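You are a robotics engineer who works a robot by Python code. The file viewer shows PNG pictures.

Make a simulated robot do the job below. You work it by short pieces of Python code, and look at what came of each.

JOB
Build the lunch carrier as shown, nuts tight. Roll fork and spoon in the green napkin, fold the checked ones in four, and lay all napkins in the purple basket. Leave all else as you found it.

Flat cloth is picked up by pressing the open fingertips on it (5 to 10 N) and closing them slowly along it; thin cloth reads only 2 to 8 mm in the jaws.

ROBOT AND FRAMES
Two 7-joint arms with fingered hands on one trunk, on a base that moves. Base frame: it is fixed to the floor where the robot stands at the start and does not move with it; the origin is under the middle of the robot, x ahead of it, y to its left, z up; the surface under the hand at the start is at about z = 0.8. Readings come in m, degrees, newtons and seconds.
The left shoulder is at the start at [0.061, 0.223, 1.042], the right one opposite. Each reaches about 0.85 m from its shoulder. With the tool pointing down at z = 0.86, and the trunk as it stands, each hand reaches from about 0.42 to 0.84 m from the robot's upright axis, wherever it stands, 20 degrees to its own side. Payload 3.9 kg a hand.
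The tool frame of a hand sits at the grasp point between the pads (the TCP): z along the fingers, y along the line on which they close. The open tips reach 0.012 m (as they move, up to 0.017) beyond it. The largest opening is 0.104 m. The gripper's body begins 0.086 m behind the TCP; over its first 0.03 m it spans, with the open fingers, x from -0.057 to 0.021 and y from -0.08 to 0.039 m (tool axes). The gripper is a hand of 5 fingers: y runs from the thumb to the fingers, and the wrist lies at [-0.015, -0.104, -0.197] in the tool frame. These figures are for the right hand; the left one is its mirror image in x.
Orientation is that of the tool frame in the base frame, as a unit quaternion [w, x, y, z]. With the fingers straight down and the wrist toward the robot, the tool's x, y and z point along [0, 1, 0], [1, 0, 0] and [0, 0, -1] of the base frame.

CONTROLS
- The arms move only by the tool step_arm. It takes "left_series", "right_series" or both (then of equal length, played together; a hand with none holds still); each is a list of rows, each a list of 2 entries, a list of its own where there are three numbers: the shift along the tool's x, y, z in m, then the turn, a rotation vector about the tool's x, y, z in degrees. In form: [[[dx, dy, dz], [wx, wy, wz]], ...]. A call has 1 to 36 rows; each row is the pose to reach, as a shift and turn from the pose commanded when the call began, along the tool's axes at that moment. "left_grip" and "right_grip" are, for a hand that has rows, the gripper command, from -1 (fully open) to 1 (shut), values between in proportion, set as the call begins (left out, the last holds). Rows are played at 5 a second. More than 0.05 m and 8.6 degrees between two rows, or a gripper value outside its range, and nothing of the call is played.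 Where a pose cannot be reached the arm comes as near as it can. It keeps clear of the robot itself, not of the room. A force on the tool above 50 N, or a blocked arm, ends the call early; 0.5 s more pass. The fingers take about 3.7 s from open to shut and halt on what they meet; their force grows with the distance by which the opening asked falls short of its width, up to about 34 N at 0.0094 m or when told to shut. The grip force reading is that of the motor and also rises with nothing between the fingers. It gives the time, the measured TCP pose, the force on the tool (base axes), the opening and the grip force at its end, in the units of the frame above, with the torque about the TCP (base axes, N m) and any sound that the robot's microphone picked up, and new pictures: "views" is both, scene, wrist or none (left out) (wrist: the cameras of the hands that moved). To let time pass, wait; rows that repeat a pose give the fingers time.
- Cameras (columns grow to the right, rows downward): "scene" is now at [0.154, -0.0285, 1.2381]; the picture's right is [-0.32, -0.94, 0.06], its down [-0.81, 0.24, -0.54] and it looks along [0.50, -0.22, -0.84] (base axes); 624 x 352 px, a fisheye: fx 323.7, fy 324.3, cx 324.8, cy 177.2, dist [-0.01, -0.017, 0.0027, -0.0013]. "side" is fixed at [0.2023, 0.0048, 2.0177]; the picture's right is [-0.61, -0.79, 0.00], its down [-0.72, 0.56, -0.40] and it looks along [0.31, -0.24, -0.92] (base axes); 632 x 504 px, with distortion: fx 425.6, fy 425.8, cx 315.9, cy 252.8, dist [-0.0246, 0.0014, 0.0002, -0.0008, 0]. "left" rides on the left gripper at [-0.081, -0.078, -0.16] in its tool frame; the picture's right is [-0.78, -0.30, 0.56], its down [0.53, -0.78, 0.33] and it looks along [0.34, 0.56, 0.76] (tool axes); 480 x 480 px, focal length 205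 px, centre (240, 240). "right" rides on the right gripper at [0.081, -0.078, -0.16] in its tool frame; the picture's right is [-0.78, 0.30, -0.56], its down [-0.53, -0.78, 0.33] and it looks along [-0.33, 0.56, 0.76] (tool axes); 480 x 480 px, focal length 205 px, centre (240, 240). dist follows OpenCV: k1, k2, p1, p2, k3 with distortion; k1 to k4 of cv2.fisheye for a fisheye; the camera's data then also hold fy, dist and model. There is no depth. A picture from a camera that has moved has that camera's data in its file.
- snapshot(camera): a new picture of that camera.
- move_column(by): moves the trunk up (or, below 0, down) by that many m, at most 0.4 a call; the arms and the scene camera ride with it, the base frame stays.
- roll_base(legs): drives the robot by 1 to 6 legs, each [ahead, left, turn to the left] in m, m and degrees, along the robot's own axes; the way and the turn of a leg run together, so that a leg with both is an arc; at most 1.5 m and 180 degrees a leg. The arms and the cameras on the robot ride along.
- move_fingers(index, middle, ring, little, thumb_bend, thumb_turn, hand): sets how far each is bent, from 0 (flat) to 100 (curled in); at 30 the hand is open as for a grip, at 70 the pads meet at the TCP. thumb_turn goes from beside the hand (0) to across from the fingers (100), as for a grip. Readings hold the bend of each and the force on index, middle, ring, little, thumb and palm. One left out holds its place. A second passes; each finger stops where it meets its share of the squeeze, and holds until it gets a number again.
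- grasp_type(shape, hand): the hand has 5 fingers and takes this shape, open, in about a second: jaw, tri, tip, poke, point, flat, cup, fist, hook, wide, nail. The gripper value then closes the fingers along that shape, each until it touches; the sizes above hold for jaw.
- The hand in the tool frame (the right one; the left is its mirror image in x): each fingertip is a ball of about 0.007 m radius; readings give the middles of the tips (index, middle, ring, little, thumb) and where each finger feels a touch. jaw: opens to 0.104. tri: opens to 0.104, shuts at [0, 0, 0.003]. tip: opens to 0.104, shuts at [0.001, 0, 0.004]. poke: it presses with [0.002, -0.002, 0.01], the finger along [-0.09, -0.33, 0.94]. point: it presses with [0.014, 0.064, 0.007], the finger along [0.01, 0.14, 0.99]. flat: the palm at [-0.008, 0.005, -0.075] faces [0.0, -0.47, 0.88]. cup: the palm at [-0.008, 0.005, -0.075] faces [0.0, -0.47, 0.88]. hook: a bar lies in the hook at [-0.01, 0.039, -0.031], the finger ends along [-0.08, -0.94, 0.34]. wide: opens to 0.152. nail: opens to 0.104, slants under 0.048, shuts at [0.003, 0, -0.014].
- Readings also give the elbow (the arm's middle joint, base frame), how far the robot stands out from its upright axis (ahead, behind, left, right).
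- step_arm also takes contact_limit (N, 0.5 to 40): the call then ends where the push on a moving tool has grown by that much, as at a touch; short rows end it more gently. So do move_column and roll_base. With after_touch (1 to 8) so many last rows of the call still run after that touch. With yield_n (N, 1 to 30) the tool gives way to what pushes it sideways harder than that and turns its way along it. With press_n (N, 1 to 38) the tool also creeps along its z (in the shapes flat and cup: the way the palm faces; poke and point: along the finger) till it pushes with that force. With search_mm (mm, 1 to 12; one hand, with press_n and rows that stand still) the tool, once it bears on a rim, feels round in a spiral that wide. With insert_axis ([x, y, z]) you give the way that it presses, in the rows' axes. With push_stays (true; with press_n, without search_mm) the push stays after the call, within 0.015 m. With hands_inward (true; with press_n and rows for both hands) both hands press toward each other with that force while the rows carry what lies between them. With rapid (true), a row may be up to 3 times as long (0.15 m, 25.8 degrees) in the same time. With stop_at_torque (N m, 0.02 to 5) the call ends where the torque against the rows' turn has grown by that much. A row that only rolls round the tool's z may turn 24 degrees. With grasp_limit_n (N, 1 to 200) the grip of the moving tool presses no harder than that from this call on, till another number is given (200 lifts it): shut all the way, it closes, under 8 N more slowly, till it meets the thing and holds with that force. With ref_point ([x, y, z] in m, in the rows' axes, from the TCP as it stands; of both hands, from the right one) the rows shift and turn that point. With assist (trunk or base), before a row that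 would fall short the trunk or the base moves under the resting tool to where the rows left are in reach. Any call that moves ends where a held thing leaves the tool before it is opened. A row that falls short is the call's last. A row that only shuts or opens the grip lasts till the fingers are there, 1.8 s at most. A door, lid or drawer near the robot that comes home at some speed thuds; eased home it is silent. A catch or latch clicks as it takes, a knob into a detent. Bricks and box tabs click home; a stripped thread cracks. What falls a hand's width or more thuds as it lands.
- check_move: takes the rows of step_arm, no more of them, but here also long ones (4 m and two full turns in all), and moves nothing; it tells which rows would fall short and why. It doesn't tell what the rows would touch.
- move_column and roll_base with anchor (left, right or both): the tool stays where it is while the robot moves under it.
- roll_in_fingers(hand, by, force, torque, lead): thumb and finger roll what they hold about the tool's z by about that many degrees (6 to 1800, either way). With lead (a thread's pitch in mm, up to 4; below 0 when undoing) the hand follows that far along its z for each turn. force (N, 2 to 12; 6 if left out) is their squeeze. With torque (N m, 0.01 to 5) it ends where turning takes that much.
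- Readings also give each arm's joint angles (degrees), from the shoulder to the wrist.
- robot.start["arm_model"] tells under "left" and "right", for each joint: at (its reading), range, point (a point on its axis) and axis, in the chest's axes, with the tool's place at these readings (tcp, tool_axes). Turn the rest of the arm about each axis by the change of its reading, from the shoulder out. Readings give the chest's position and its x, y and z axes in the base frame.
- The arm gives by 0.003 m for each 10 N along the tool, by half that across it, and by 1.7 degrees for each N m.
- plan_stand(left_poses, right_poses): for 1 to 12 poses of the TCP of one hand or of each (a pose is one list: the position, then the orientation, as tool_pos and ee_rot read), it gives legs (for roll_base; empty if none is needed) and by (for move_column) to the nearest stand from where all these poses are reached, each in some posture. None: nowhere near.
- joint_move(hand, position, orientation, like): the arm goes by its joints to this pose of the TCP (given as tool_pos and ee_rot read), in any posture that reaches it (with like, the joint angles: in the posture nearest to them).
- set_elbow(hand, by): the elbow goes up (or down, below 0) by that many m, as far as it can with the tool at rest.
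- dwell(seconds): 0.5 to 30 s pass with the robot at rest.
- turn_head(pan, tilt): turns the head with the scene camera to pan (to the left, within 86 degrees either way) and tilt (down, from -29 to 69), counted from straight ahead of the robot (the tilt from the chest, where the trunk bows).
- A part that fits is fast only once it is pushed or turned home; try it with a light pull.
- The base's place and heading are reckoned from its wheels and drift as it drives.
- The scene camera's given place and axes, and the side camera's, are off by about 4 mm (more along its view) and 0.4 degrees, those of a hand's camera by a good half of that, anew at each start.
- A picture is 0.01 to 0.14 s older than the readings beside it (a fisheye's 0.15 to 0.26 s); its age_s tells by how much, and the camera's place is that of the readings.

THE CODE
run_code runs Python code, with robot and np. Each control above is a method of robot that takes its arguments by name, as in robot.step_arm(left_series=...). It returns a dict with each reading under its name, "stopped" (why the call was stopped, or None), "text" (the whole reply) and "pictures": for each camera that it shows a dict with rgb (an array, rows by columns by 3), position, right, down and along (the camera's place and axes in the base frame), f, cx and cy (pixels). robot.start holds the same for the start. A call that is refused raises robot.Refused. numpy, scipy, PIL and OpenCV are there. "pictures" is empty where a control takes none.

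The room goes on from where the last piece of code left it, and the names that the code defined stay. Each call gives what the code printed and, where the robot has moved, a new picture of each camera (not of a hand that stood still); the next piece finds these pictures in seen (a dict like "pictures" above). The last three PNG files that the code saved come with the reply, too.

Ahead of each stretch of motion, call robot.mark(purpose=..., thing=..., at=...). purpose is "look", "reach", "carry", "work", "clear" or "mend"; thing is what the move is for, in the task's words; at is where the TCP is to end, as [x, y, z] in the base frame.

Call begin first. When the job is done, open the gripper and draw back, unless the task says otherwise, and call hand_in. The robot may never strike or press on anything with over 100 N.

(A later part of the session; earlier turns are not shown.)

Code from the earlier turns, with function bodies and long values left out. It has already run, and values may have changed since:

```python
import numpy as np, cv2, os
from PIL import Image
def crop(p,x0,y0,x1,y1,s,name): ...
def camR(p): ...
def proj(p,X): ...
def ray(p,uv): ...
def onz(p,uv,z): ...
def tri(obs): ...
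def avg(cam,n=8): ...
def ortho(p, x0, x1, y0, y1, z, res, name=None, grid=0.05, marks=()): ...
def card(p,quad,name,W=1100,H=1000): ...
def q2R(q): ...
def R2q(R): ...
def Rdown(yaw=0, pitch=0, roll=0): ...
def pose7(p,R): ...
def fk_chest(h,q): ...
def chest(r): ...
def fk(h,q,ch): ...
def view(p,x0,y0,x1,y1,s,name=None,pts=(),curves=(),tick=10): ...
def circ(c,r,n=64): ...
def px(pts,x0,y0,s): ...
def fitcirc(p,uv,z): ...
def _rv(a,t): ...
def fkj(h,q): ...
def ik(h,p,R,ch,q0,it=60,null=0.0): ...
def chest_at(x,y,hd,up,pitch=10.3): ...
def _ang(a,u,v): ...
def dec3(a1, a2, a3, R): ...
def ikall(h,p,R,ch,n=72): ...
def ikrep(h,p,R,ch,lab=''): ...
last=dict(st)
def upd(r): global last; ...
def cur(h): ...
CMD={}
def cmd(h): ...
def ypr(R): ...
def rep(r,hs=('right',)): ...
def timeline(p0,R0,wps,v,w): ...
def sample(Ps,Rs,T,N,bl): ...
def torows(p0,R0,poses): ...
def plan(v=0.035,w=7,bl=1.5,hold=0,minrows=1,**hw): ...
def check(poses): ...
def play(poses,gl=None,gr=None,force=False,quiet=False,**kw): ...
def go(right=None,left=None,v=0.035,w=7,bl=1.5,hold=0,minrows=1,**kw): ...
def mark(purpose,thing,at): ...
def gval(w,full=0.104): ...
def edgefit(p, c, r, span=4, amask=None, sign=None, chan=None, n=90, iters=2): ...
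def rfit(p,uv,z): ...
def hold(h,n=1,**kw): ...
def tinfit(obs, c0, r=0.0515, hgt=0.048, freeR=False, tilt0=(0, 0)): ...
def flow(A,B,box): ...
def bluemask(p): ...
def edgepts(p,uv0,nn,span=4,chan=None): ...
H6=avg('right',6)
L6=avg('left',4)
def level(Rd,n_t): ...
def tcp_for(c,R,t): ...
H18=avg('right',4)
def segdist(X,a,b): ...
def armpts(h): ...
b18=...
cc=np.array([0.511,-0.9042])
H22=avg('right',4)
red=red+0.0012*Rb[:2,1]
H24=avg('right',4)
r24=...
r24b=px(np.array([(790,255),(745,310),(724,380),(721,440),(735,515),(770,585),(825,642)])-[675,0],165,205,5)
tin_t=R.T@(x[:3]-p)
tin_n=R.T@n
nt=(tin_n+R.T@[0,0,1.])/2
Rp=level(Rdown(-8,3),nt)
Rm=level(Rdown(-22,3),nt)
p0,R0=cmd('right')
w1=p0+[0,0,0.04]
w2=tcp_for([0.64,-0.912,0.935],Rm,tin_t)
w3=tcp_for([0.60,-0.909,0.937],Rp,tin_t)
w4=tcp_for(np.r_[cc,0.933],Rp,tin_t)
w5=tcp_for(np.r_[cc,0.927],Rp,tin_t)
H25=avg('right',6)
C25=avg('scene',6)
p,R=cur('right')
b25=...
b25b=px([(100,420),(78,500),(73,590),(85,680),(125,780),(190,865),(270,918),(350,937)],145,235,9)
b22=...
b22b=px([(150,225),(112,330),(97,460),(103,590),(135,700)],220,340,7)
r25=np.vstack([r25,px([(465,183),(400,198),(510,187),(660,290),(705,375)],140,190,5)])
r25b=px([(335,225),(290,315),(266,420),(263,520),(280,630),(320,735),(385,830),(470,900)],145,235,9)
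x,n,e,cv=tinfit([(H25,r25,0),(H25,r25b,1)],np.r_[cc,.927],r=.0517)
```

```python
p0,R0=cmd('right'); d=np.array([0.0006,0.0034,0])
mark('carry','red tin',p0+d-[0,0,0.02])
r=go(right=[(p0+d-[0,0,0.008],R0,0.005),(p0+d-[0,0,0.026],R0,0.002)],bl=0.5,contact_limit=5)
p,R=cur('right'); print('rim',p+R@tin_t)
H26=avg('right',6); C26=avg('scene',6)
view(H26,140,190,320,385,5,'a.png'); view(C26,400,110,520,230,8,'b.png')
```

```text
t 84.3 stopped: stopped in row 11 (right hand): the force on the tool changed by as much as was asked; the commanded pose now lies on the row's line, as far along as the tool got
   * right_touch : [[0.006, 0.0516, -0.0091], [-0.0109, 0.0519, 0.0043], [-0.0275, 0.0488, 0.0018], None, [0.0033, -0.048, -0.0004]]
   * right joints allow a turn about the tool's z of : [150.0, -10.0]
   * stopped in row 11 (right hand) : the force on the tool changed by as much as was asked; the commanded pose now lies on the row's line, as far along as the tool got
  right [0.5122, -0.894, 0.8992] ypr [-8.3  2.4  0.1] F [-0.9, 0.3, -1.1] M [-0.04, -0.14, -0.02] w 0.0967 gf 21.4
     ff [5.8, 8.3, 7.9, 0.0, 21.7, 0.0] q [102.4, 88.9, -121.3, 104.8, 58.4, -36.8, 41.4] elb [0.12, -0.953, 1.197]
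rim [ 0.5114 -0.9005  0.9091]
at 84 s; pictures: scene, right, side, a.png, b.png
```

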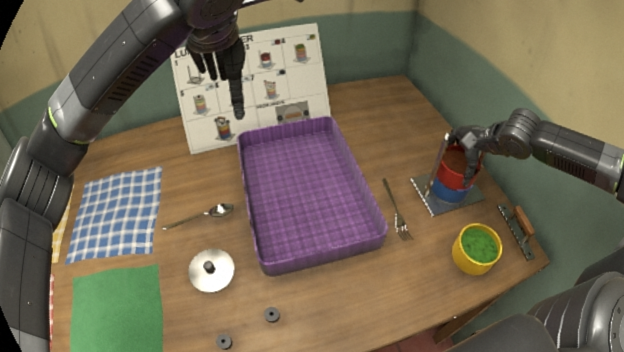

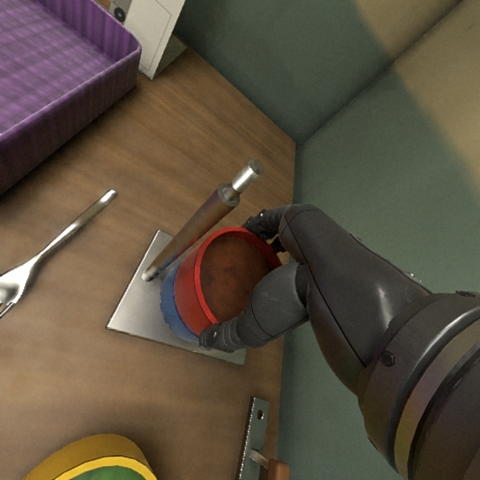

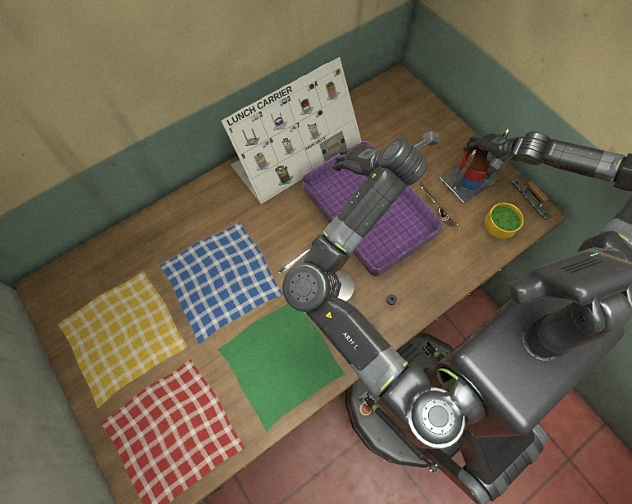

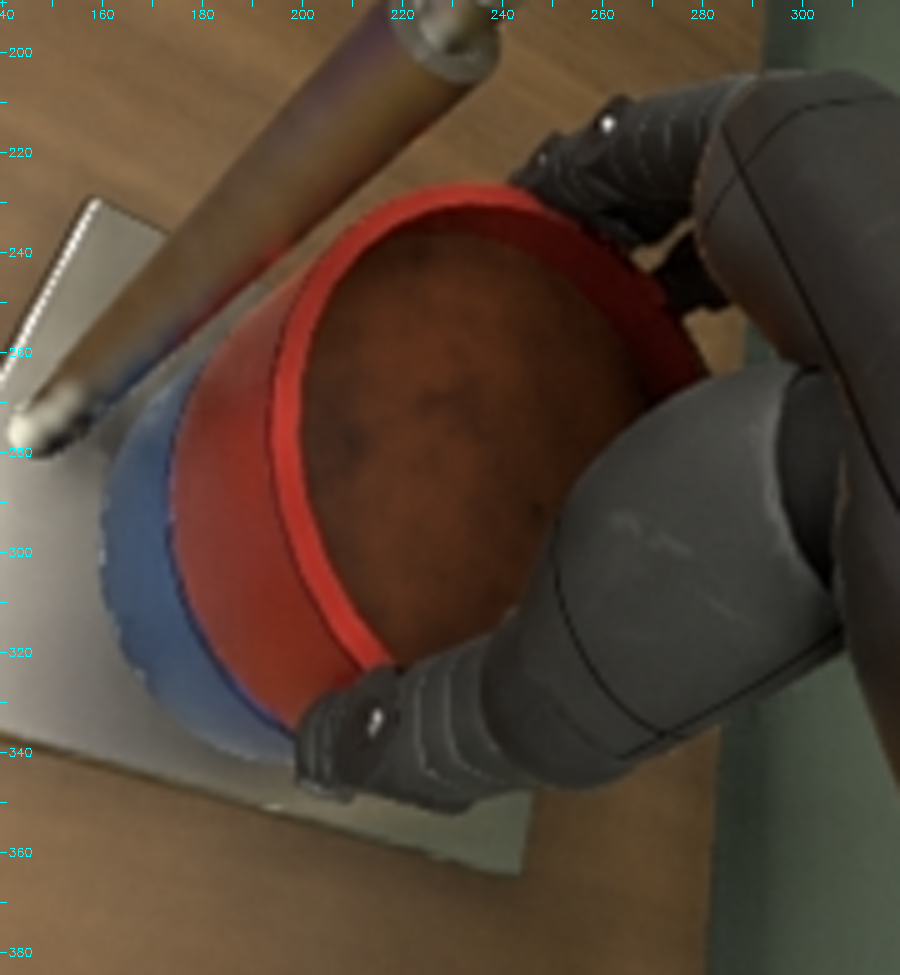

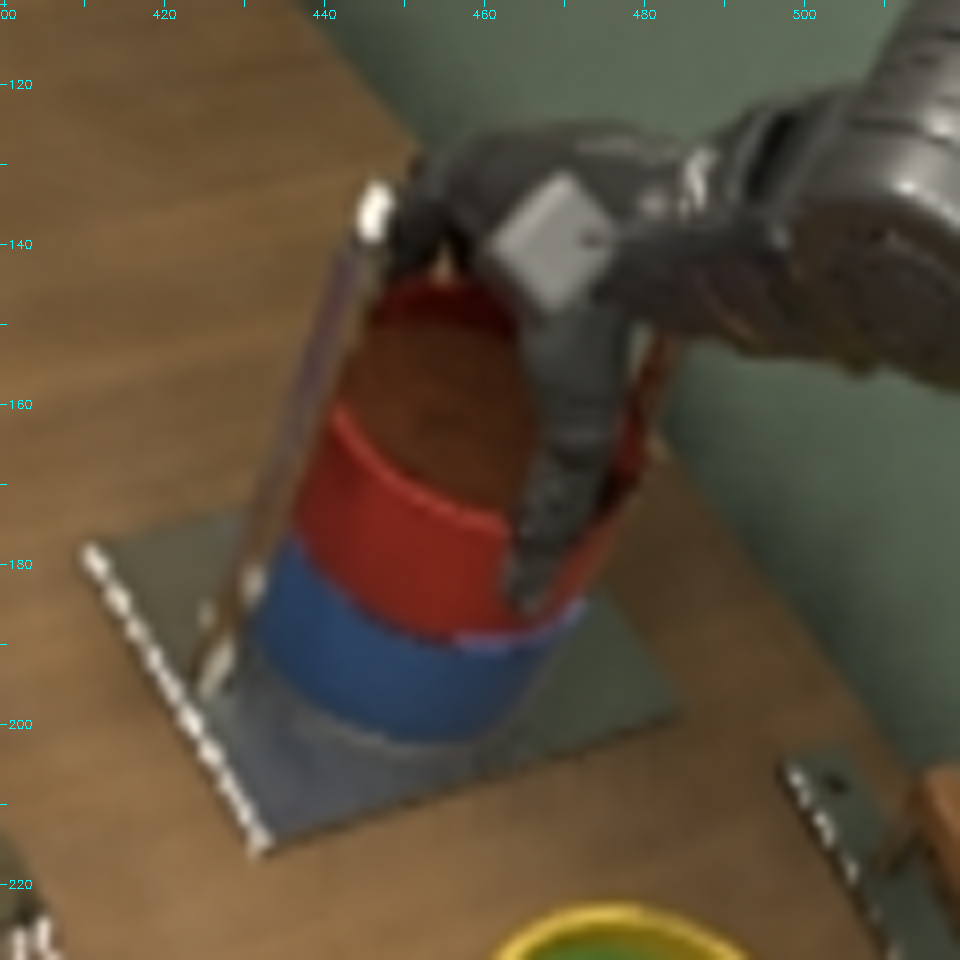

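```python
uv=edgefit(H6,[.328,-.852,.853],.052,chan=[-1,-1,0],span=2.5); yl=rfit(H6,uv,.853); print(yl)
p0,R0=cur('right'); CMD.pop('right',None)
mark('clear','red tin',p0+[0,0,0.04])
r=hold('right',1,gr=gval(0.122,0.152),quiet=True)
yel=yl[:2]; Rb=Rdown(-6,3); tin0=np.array([-0.0065,0.001,-0.0135])
pb=np.r_[yel,0.853]-Rb@tin0
mark('reach','yellow tin',pb)
r=go(right=[(p0+[0,0,0.04],R0,0.02),([0.40,-0.88,0.94],Rb),(pb+[0,0,0.05],Rb)],v=0.03,gr=gval(0.126,0.152))
H27=avg('right',6); C27=avg('scene',6); print(last['stands out'])
view(H27,150,205,320,375,5,'a.png',curves=[circ(np.r_[yel,.853],.0518),circ(np.r_[yel,.805],.0515)])
view(C27,400,110,520,230,8,'b.png')
```

```text
[ 0.3273 -0.8523  0.0519  0.0001]
t 89.7 stopped: None
   * right joints allow a turn about the tool's z of : [110.0, -20.0]
  right [0.3269, -0.8473, 0.8892] ypr [-6.   2.7  0.1] F [-0.5, 0.2, 0.0] M [-0.02, -0.05, -0.02] w 0.1268 gf 0.1
     ff [0.1, 0.0, 0.0, 0.1, 0.0, 0.0] q [101.6, 125.1, -124.2, 134.9, 47.2, -40.5, 31.2] elb [-0.075, -0.903, 1.16]
[0.58, 0.36, 0.31, 0.57]
at 90 s; pictures: scene, right, side, a.png, b.png
```

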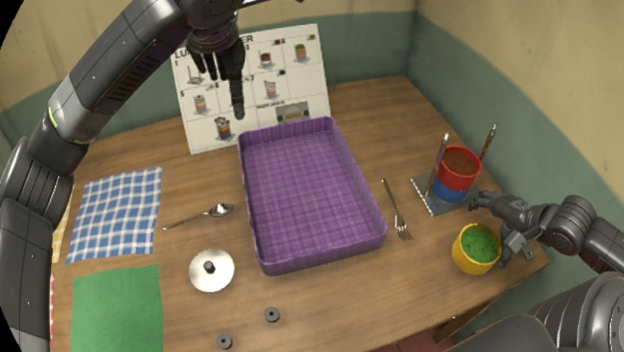

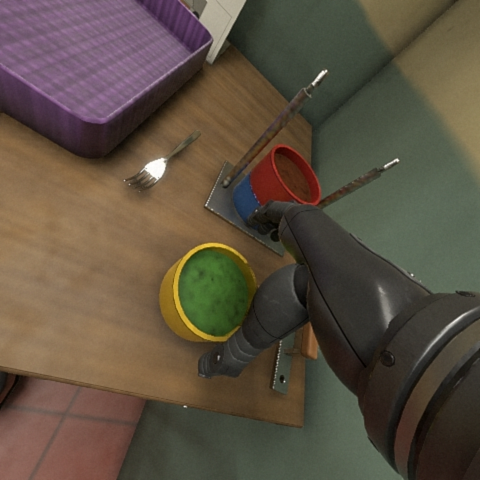

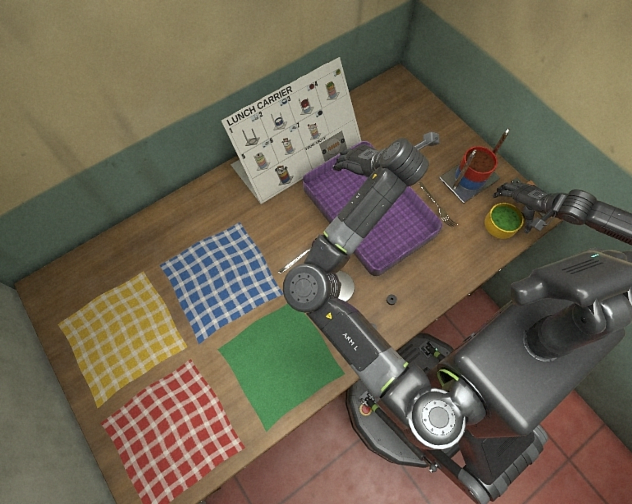

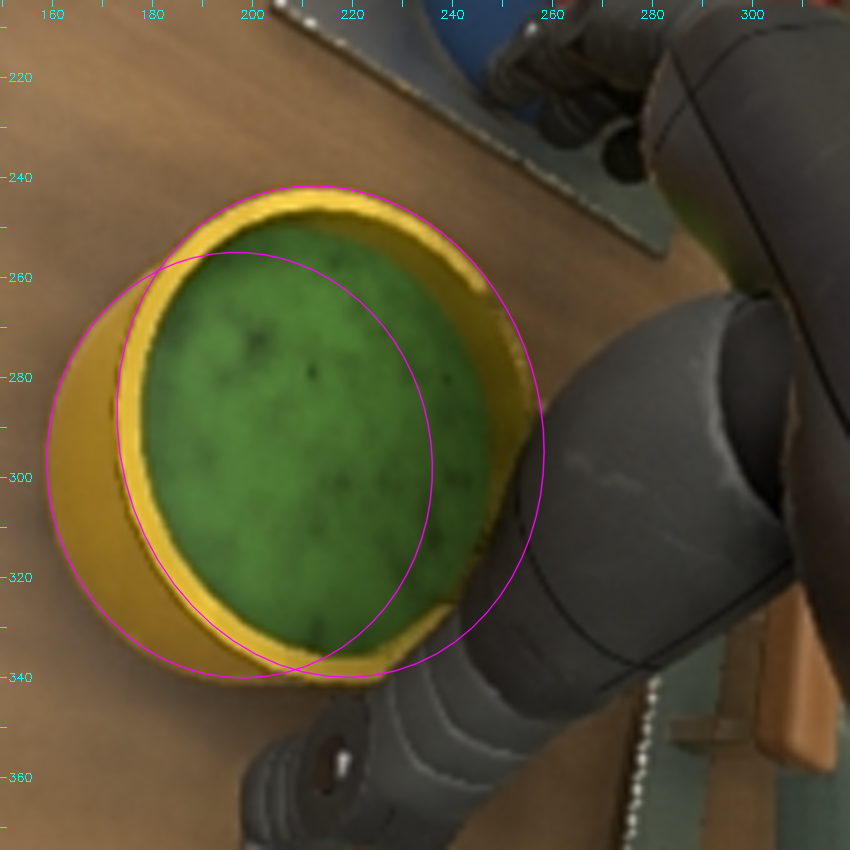

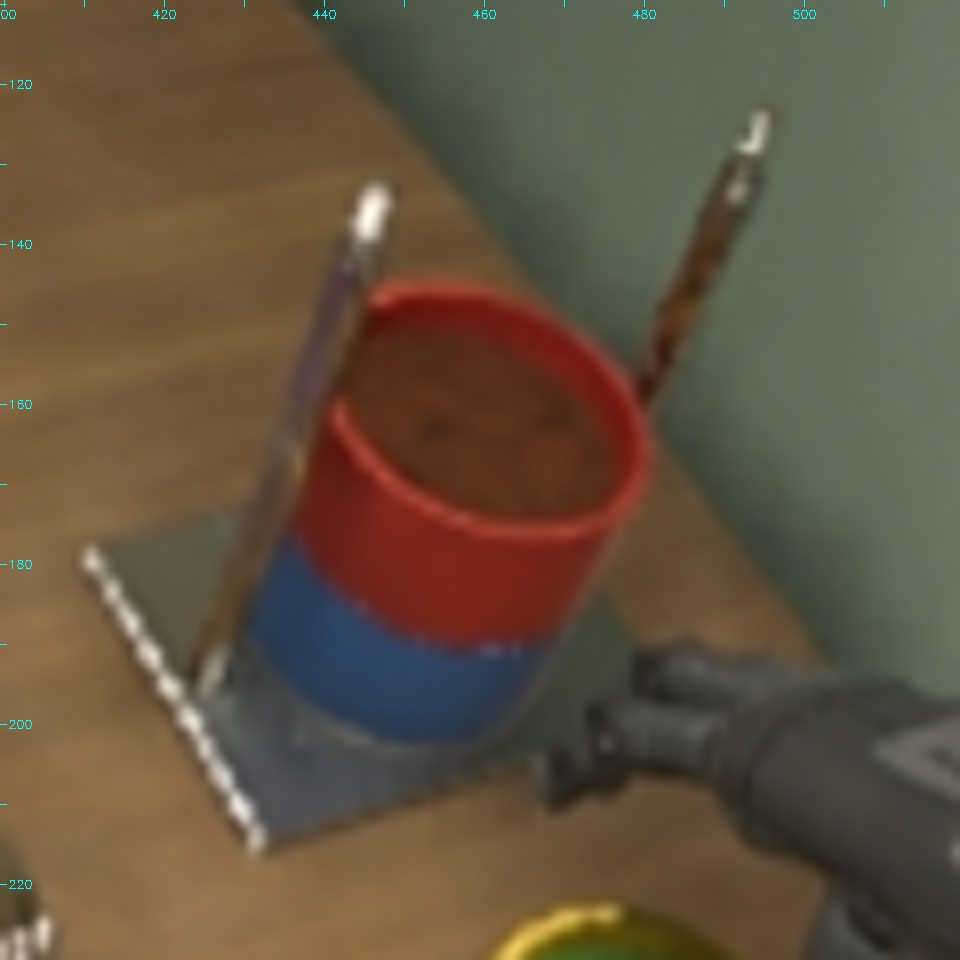

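```python
yel=np.array([0.3265,-0.852]); pb=np.r_[yel,0.853]-Rb@np.array([-0.006,0.001,-0.013])
mark('reach','yellow tin',pb)
r=go(right=[(pb+[0,0,0.0007],Rb)],v=0.02,gr=gval(0.12,0.152),quiet=True)
r=upd(robot.move_fingers(hand='right',index=34,middle=44,ring=46,thumb_bend=52,thumb_turn=100))
r=upd(robot.dwell(seconds=0.8)); rep(r); print(last['right_fingertips'],last['right_bend'])
H28=avg('right',4)
```

```text
t 93.0 stopped: None
   * left_mean force : [-0.13, 0.17, 0.21]
   * right_mean force : [-1.47, -1.38, 2.86]
   * right_touch : [[0.0058, 0.0477, -0.009], [-0.0114, 0.0478, 0.004], [-0.0273, 0.045, 0.0004], None, [-0.0051, -0.0517, -0.012]]
  right [0.3261, -0.8474, 0.8418] ypr [-6.   2.9  0.2] F [-1.4, -1.4, 2.9] M [0.08, -0.19, -0.03] w 0.1014 gf 25.9
     ff [11.0, 5.6, 10.1, 0.0, 25.0, 0.1] q [107.5, 124.3, -137.2, 130.1, 37.4, -35.6, 34.9] elb [-0.068, -0.903, 1.14]
[[0.0062, 0.0549, 0.0035], [-0.0106, 0.0531, 0.0028], [-0.0284, 0.049, 0.0003], [-0.0435, 0.0638, -0.0235], [-0.0081, -0.06, -0.0006]] [33.0, 35.0, 38.0, 20.0, 35.0, 100.0]
at 93 s; pictures: scene, right, side
```

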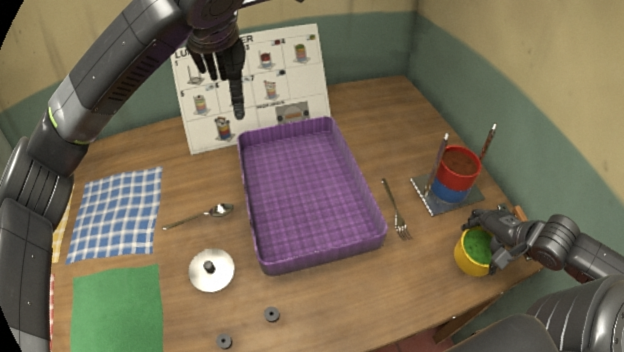

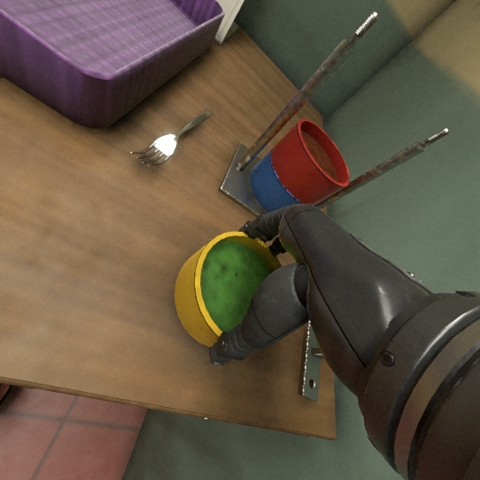

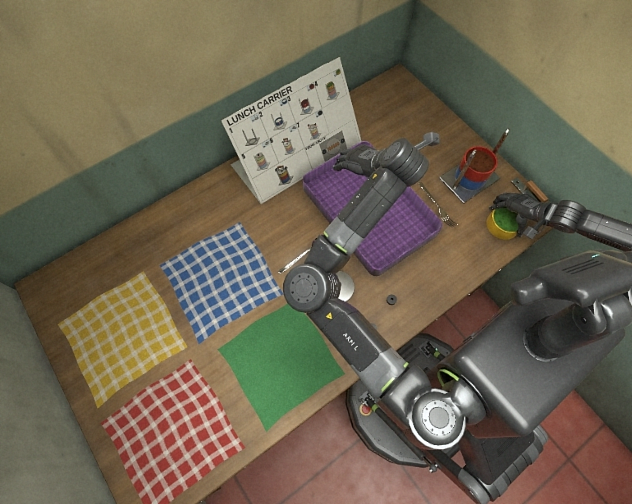

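```python
mark('carry','yellow tin',pb+[0,0,0.13])
r=go(right=[(pb+[0,0,0.007],Rb,0.003),(pb+[0,0,0.018],Rb,0.011)],bl=0.5,hold=2); print(last['right_fingertips'],last['right_bend'])
H29=avg('right',4)
a=view(H28,165,205,300,375,5); b=view(H29,165,205,300,375,5); Image.fromarray(np.hstack([a,b])).save('a.png')
view(H28,240,5,460,225,5,'b.png')
```

```text
t 94.3 stopped: None
   * left_mean force : [-0.18, 0.08, 0.22]
   * right_mean force : [-0.42, 0.08, -2.97]
   * right_touch : [[0.0053, 0.0479, -0.0071], [-0.0119, 0.0479, 0.0031], [-0.0265, 0.0447, 0.0006], None, [-0.0054, -0.0522, -0.0122]]
   * right joints allow a turn about the tool's z of : [30.0, -20.0]
  right [0.3263, -0.8471, 0.8578] ypr [-6.   2.6  0.1] F [-0.6, 0.0, -3.4] M [0.02, -0.11, -0.01] w 0.101 gf 24.5
     ff [10.2, 5.6, 10.0, 0.1, 23.8, 0.0] q [105.7, 124.7, -133.0, 132.0, 40.9, -37.7, 33.2] elb [-0.071, -0.903, 1.146]
[[0.0062, 0.0549, 0.0035], [-0.0106, 0.0531, 0.0028], [-0.0284, 0.049, 0.0003], [-0.0435, 0.0638, -0.0235], [-0.0081, -0.06, -0.0006]] [33.0, 35.0, 38.0, 20.0, 35.0, 100.0]
at 94 s; pictures: scene, right, side, a.png, b.png
```

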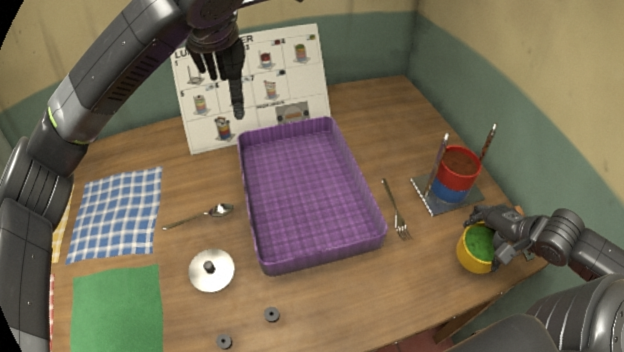

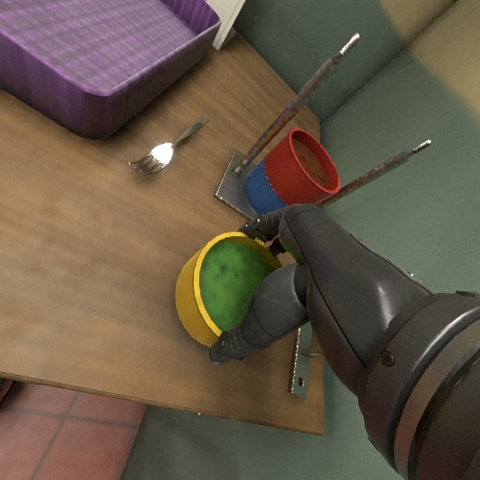

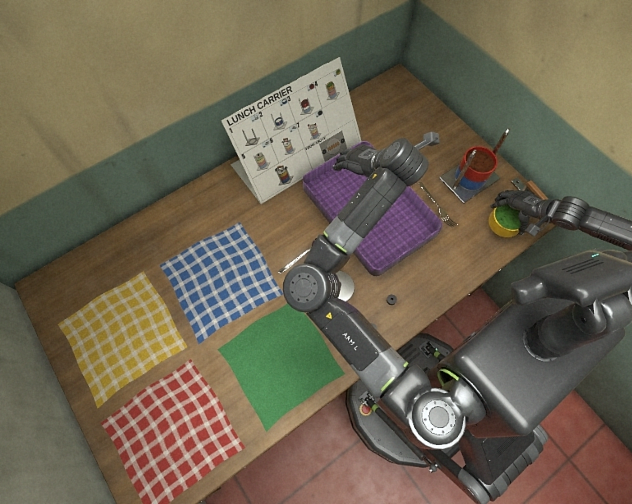

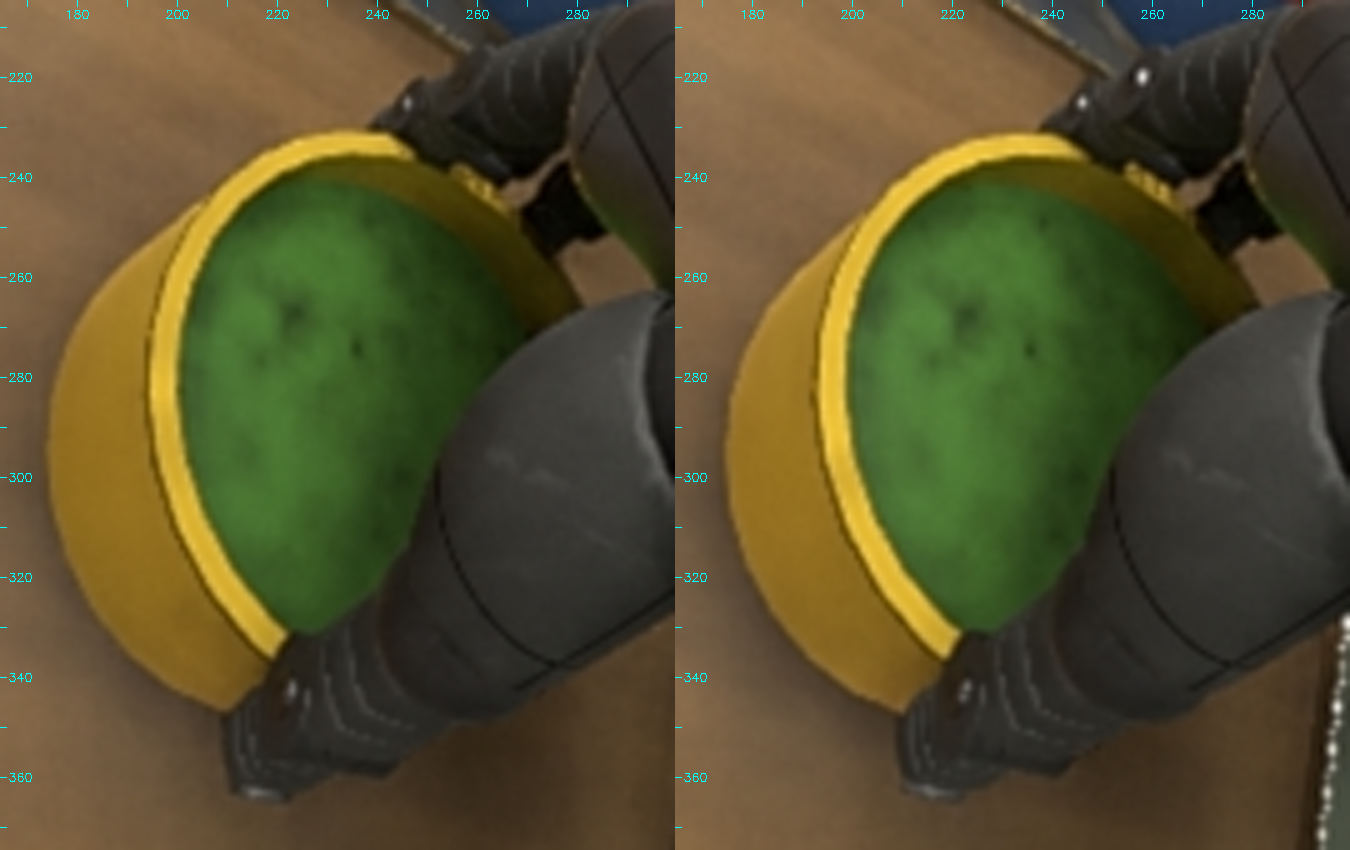

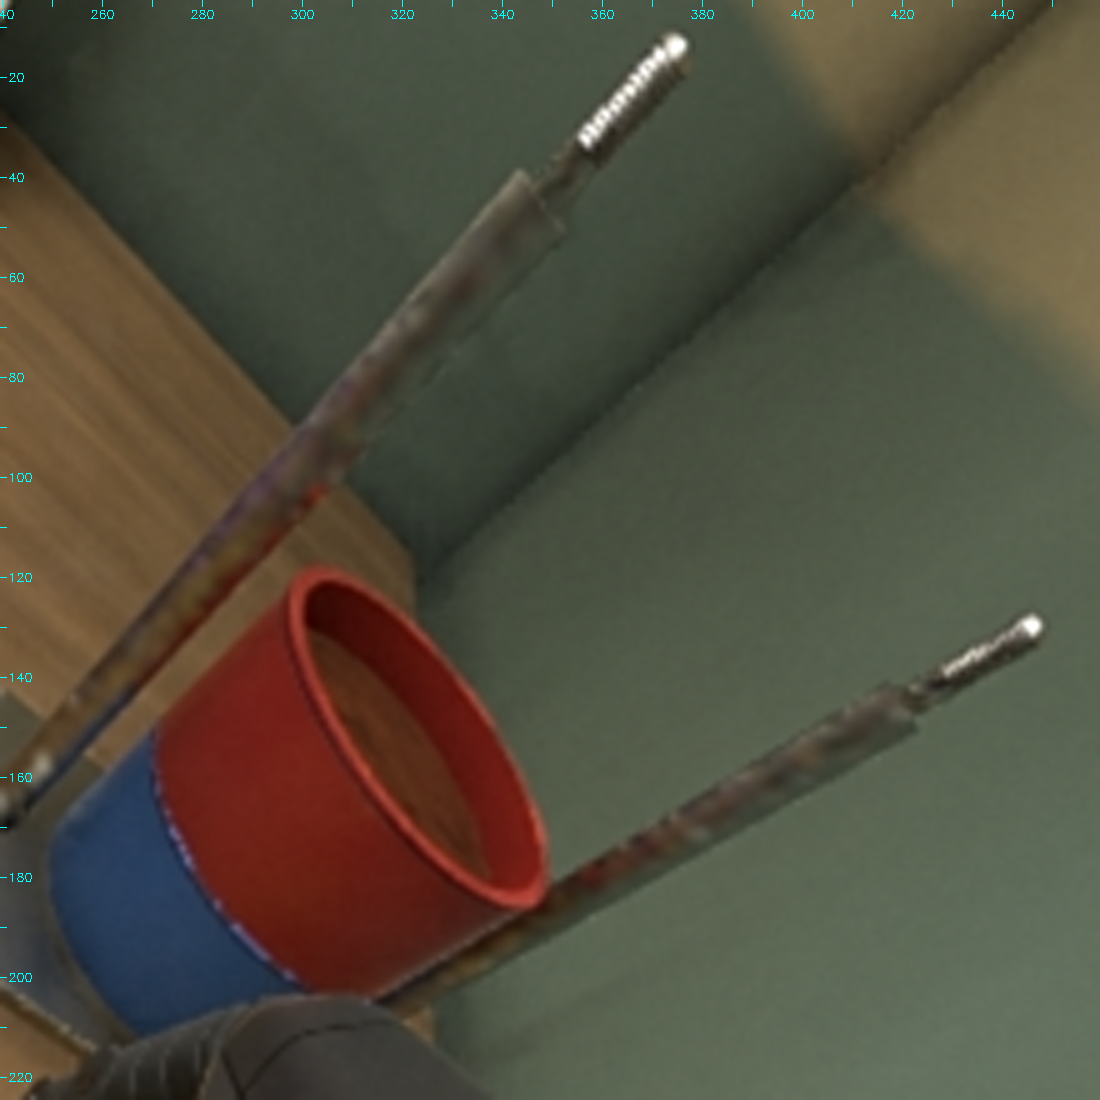

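```python
y29=px(np.array([(1020,132),(960,143),(900,180),(855,235),(825,305),(813,385),(820,465),(845,545),(890,615),(940,660),(1060,136),(1195,215),(1255,300)])-[675,0],165,205,5)
y29b=px(np.array([(790,272),(745,340),(726,410),(724,470),(742,555),(785,630),(840,683),(895,710)])-[675,0],165,205,5)
p,R=cur('right')
x,n,e,cv=tinfit([(H29,y29,0),(H29,y29b,1)],np.r_[yel,.868],r=.0517); print('yel',x,n,e)
tin_t=R.T@(x[:3]-p); tin_n=R.T@n; print(tin_t,tin_n)
nt=(tin_n+R.T@[0,0,1.])/2
cc=np.array([0.5112,-0.9007])
Rp=level(Rdown(-6,3),nt); print(ypr(Rp))
p0,R0=cmd('right')
w1=p0+[0.003,-0.002,0.02]; w2=tcp_for([0.375,-0.892,0.975],Rp,tin_t); w3=tcp_for([0.42,-0.896,0.985],Rp,tin_t); w4=tcp_for(np.r_[cc,0.982],Rp,tin_t); w5=tcp_for(np.r_[cc,0.975],Rp,tin_t)
mark('carry','yellow tin',w5-[0,0,0.02])
r=go(right=[(w1,R0,0.01),(w2,Rp),(w3,Rp),(w4,Rp),(w5,Rp,0.008)],v=0.016,w=5)
print(last['right_fingertips'],last['right_bend'])
H30=avg('right',6); C30=avg('scene',6)
p,R=cur('right'); print(p+R@tin_t)
view(H30,140,190,320,385,5,'a.png',curves=[circ(np.r_[cc,.908],.0517),circ(p+R@tin_t,.0517),circ(p+R@tin_t-[0,0,.048],.0517)])
view(C30,400,100,520,220,8,'b.png')
```

```text
yel [ 0.3204 -0.8549  0.8672 -0.0331 -0.0147] [-0.0147  0.0331  0.9993] 0.41686614211852896
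[-0.0084 -0.0046 -0.0097] [ 0.0338  0.0271 -0.9991]
[-6.   2.1  1. ]
t 99.5 stopped: None
   * right_touch : [[0.0056, 0.0476, -0.0065], [-0.0126, 0.0481, 0.0031], [-0.0273, 0.0453, -0.0002], None, [-0.0053, -0.0523, -0.0119]]
   * right joints allow a turn about the tool's z of : [160.0, -170.0]
  right [0.5168, -0.8937, 0.9652] ypr [-5.8  1.9  1.1] F [-0.6, -0.3, -3.7] M [0.08, -0.13, 0.02] w 0.101 gf 24.6
     ff [10.1, 5.6, 9.9, 0.1, 23.6, 0.1] q [99.0, 91.2, -105.1, 105.6, 71.3, -46.8, 28.1] elb [0.108, -0.953, 1.199]
[[0.0062, 0.0549, 0.0035], [-0.0106, 0.0531, 0.0028], [-0.0284, 0.049, 0.0003], [-0.0435, 0.0638, -0.0235], [-0.0081, -0.06, -0.0006]] [33.0, 35.0, 38.0, 20.0, 35.0, 100.0]
[ 0.511  -0.9017  0.9746]
at 99 s; pictures: scene, right, side, a.png, b.png
```

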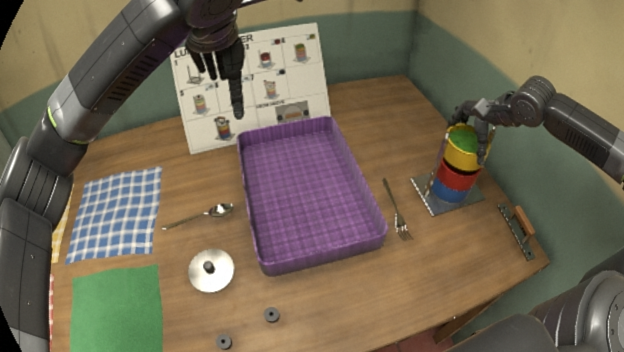

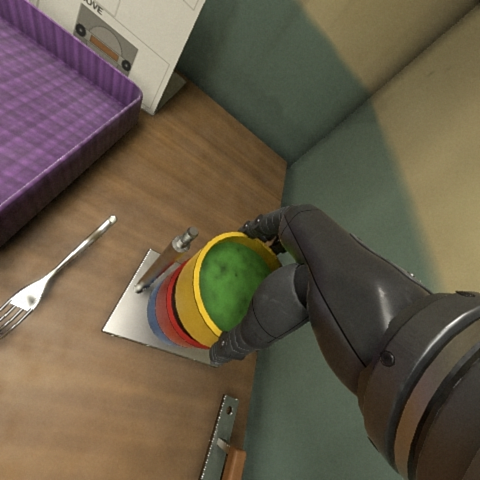

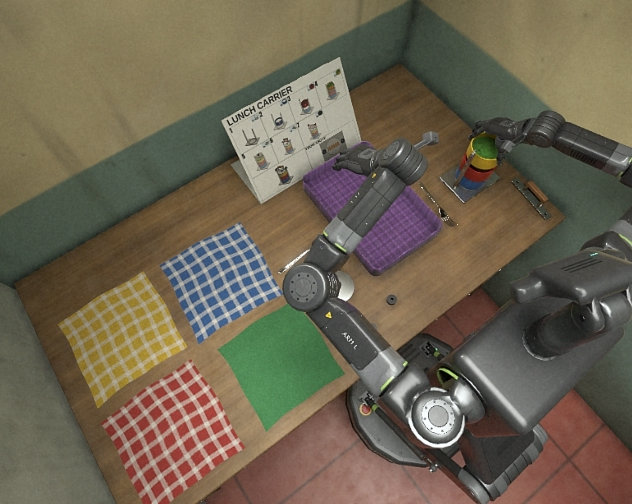

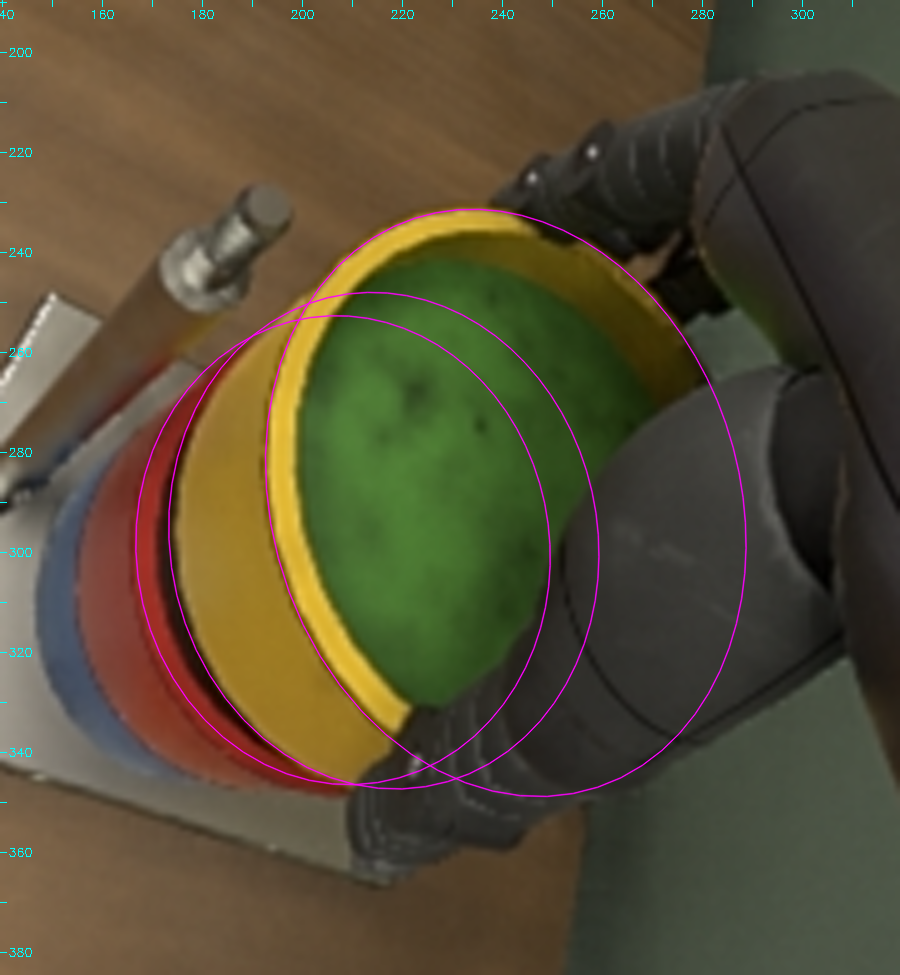

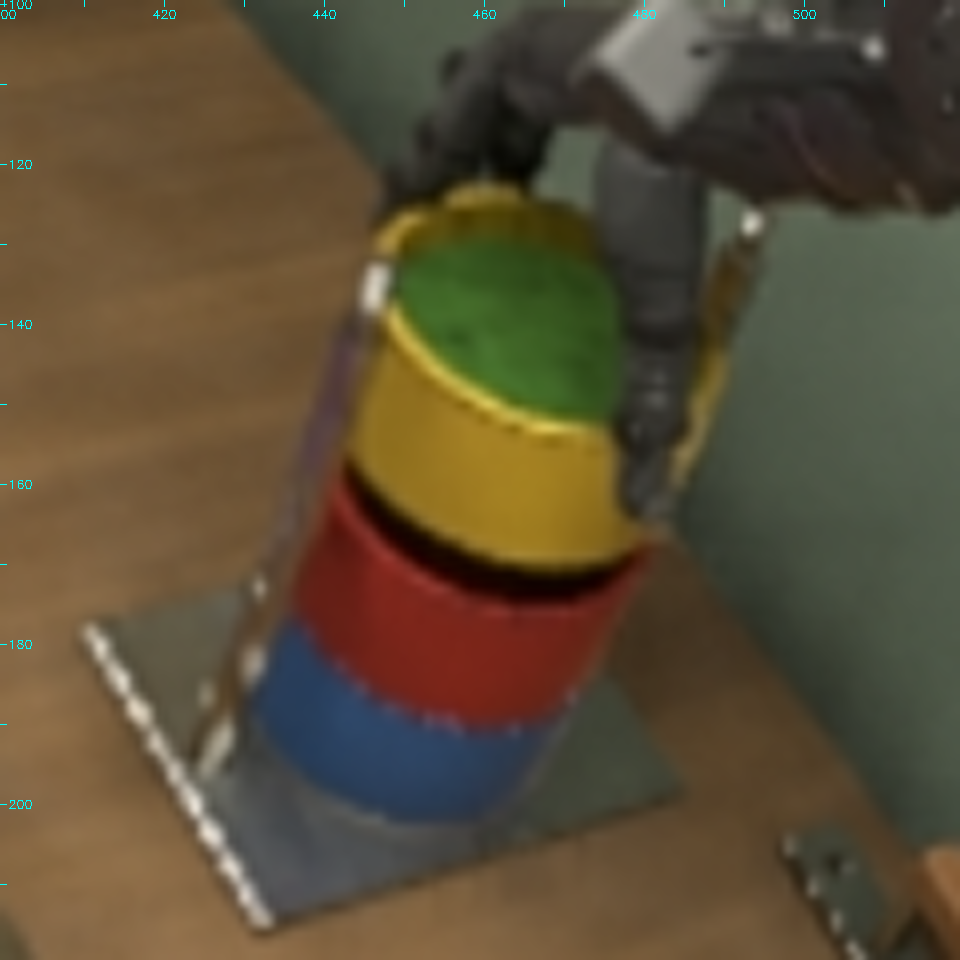

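```python
p0,R0=cmd('right'); d=np.array([-0.0012,0.0012,0])
mark('carry','yellow tin',p0+d-[0,0,0.02])
r=go(right=[(p0+d-[0,0,0.009],R0,0.005),(p0+d-[0,0,0.026],R0,0.002)],bl=0.5,contact_limit=5)
p,R=cur('right'); print('rim',p+R@tin_t)
H31=avg('right',6); C31=avg('scene',6)
view(H31,140,190,320,385,5,'a.png'); view(C31,400,100,520,220,8,'b.png')
```

```text
t 101.8 stopped: stopped in row 9 (right hand): the force on the tool changed by as much as was asked; the commanded pose now lies on the row's line, as far along as the tool got
   * right_touch : [[0.0065, 0.0486, -0.0074], [-0.0116, 0.0483, 0.0027], [-0.0276, 0.0446, 0.0006], None, [-0.0042, -0.0519, -0.0124]]
   * right joints allow a turn about the tool's z of : [160.0, -170.0]
   * stopped in row 9 (right hand) : the force on the tool changed by as much as was asked; the commanded pose now lies on the row's line, as far along as the tool got
  right [0.516, -0.8919, 0.9482] ypr [-5.8  2.1  1.2] F [-0.2, 0.1, -1.1] M [0.07, -0.18, 0.0] w 0.101 gf 26.0
     ff [11.1, 5.6, 10.2, 0.0, 23.6, 0.1] q [96.9, 90.9, -106.2, 105.5, 69.4, -43.7, 29.8] elb [0.109, -0.953, 1.198]
rim [ 0.5102 -0.8999  0.9575]
at 102 s; pictures: scene, right, side, a.png, b.png
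```

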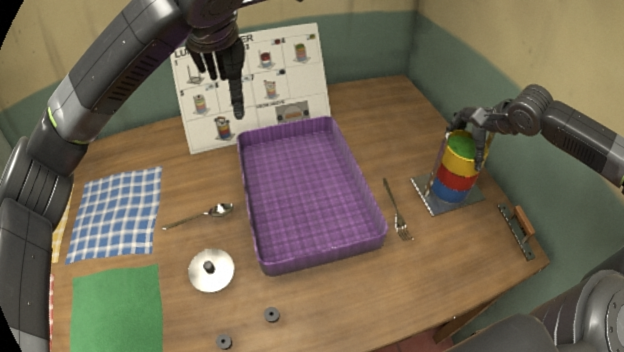

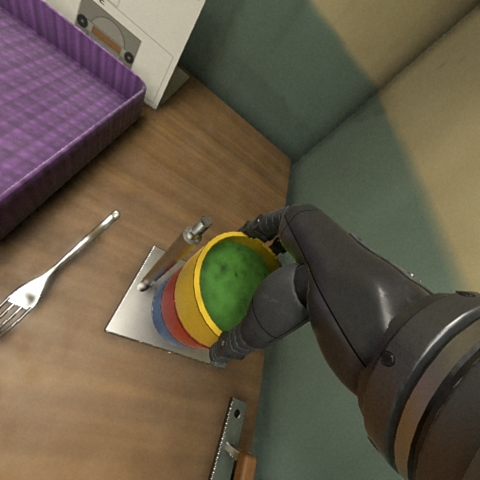

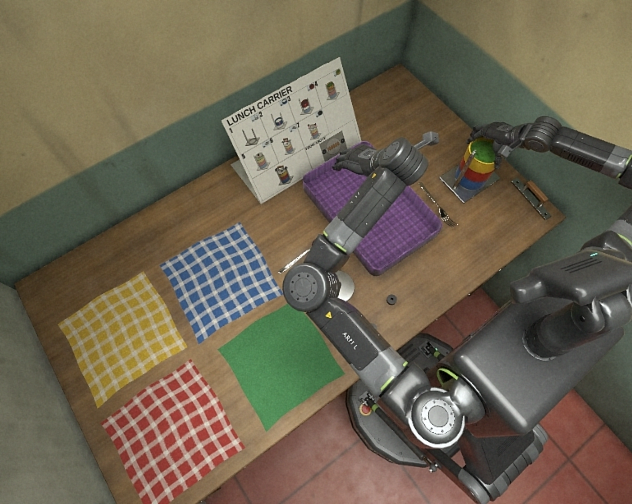

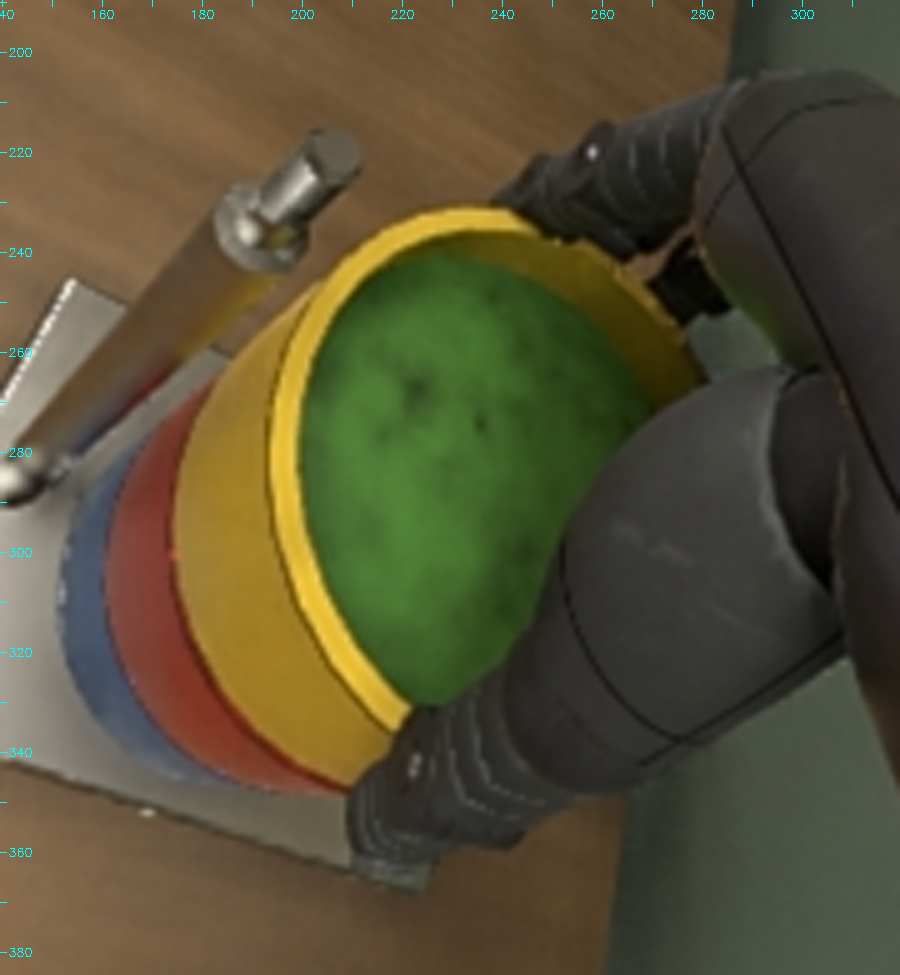

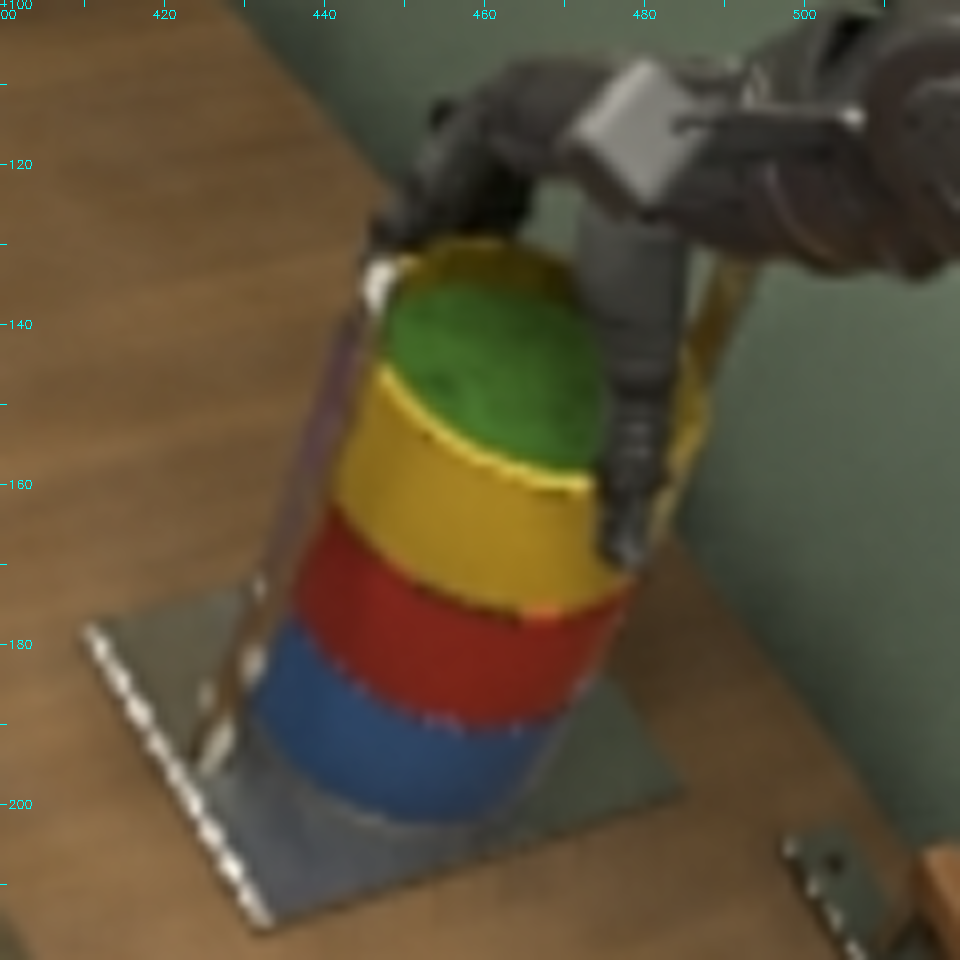

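```python
view(L6,265,340,330,415,10,'a.png')
p0,R0=cur('right'); CMD.pop('right',None)
mark('clear','yellow tin',p0+[0,0,0.04])
r=hold('right',1,gr=gval(0.122,0.152),quiet=True)
lid=np.array([0.489,-0.299]); Rl=Rdown(15)
mark('reach','lid',np.r_[lid,0.82])
pl=plan(right=[(p0+[0,0,0.035],R0,0.02),([0.41,-0.875,0.99],Rdown(-3)),([0.40,-0.72,0.97],Rdown(3)),([0.46,-0.40,0.91],Rl),(np.r_[lid,0.875],Rl)],
        left=[([0.53,-0.16,1.12],Rdown(-15)),([0.46,-0.02,1.06],Rdown(-30)),(None,None,1)],v=0.04)
# the left hand clears first
pll=plan(left=[([0.53,-0.16,1.12],Rdown(-15)),([0.46,-0.02,1.06],Rdown(-30))],v=0.04)['left']
pl['left']=pll+[pll[-1]]*(len(pl['right'])-len(pll))
print(len(pl['right']),len(pll))
r=play(pl)
```

```text
21 13
CHECK: right hand would fall short: row 10, 11, 12, 13 (row 10: joint 4 at its end (1 is at the shoulder); short by 0.026 m and 1.0 degrees; another posture of the arm reaches the last pose; with assist the robot looks for a place from which the rows are in reach)
Traceback (most recent call last):
  File "code56", line 14, in <module>
    r=play(pl)
  File "code9", line 53, in play
    if 'short' in c: print('CHECK:',c); raise RuntimeError('would fall short')
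                                        ^^^^^^^^^^^^^^^^^^^^^^^^^^^^^^^^^^^^^^
RuntimeError: would fall short
at 103 s; pictures: scene, right, side, a.png
```

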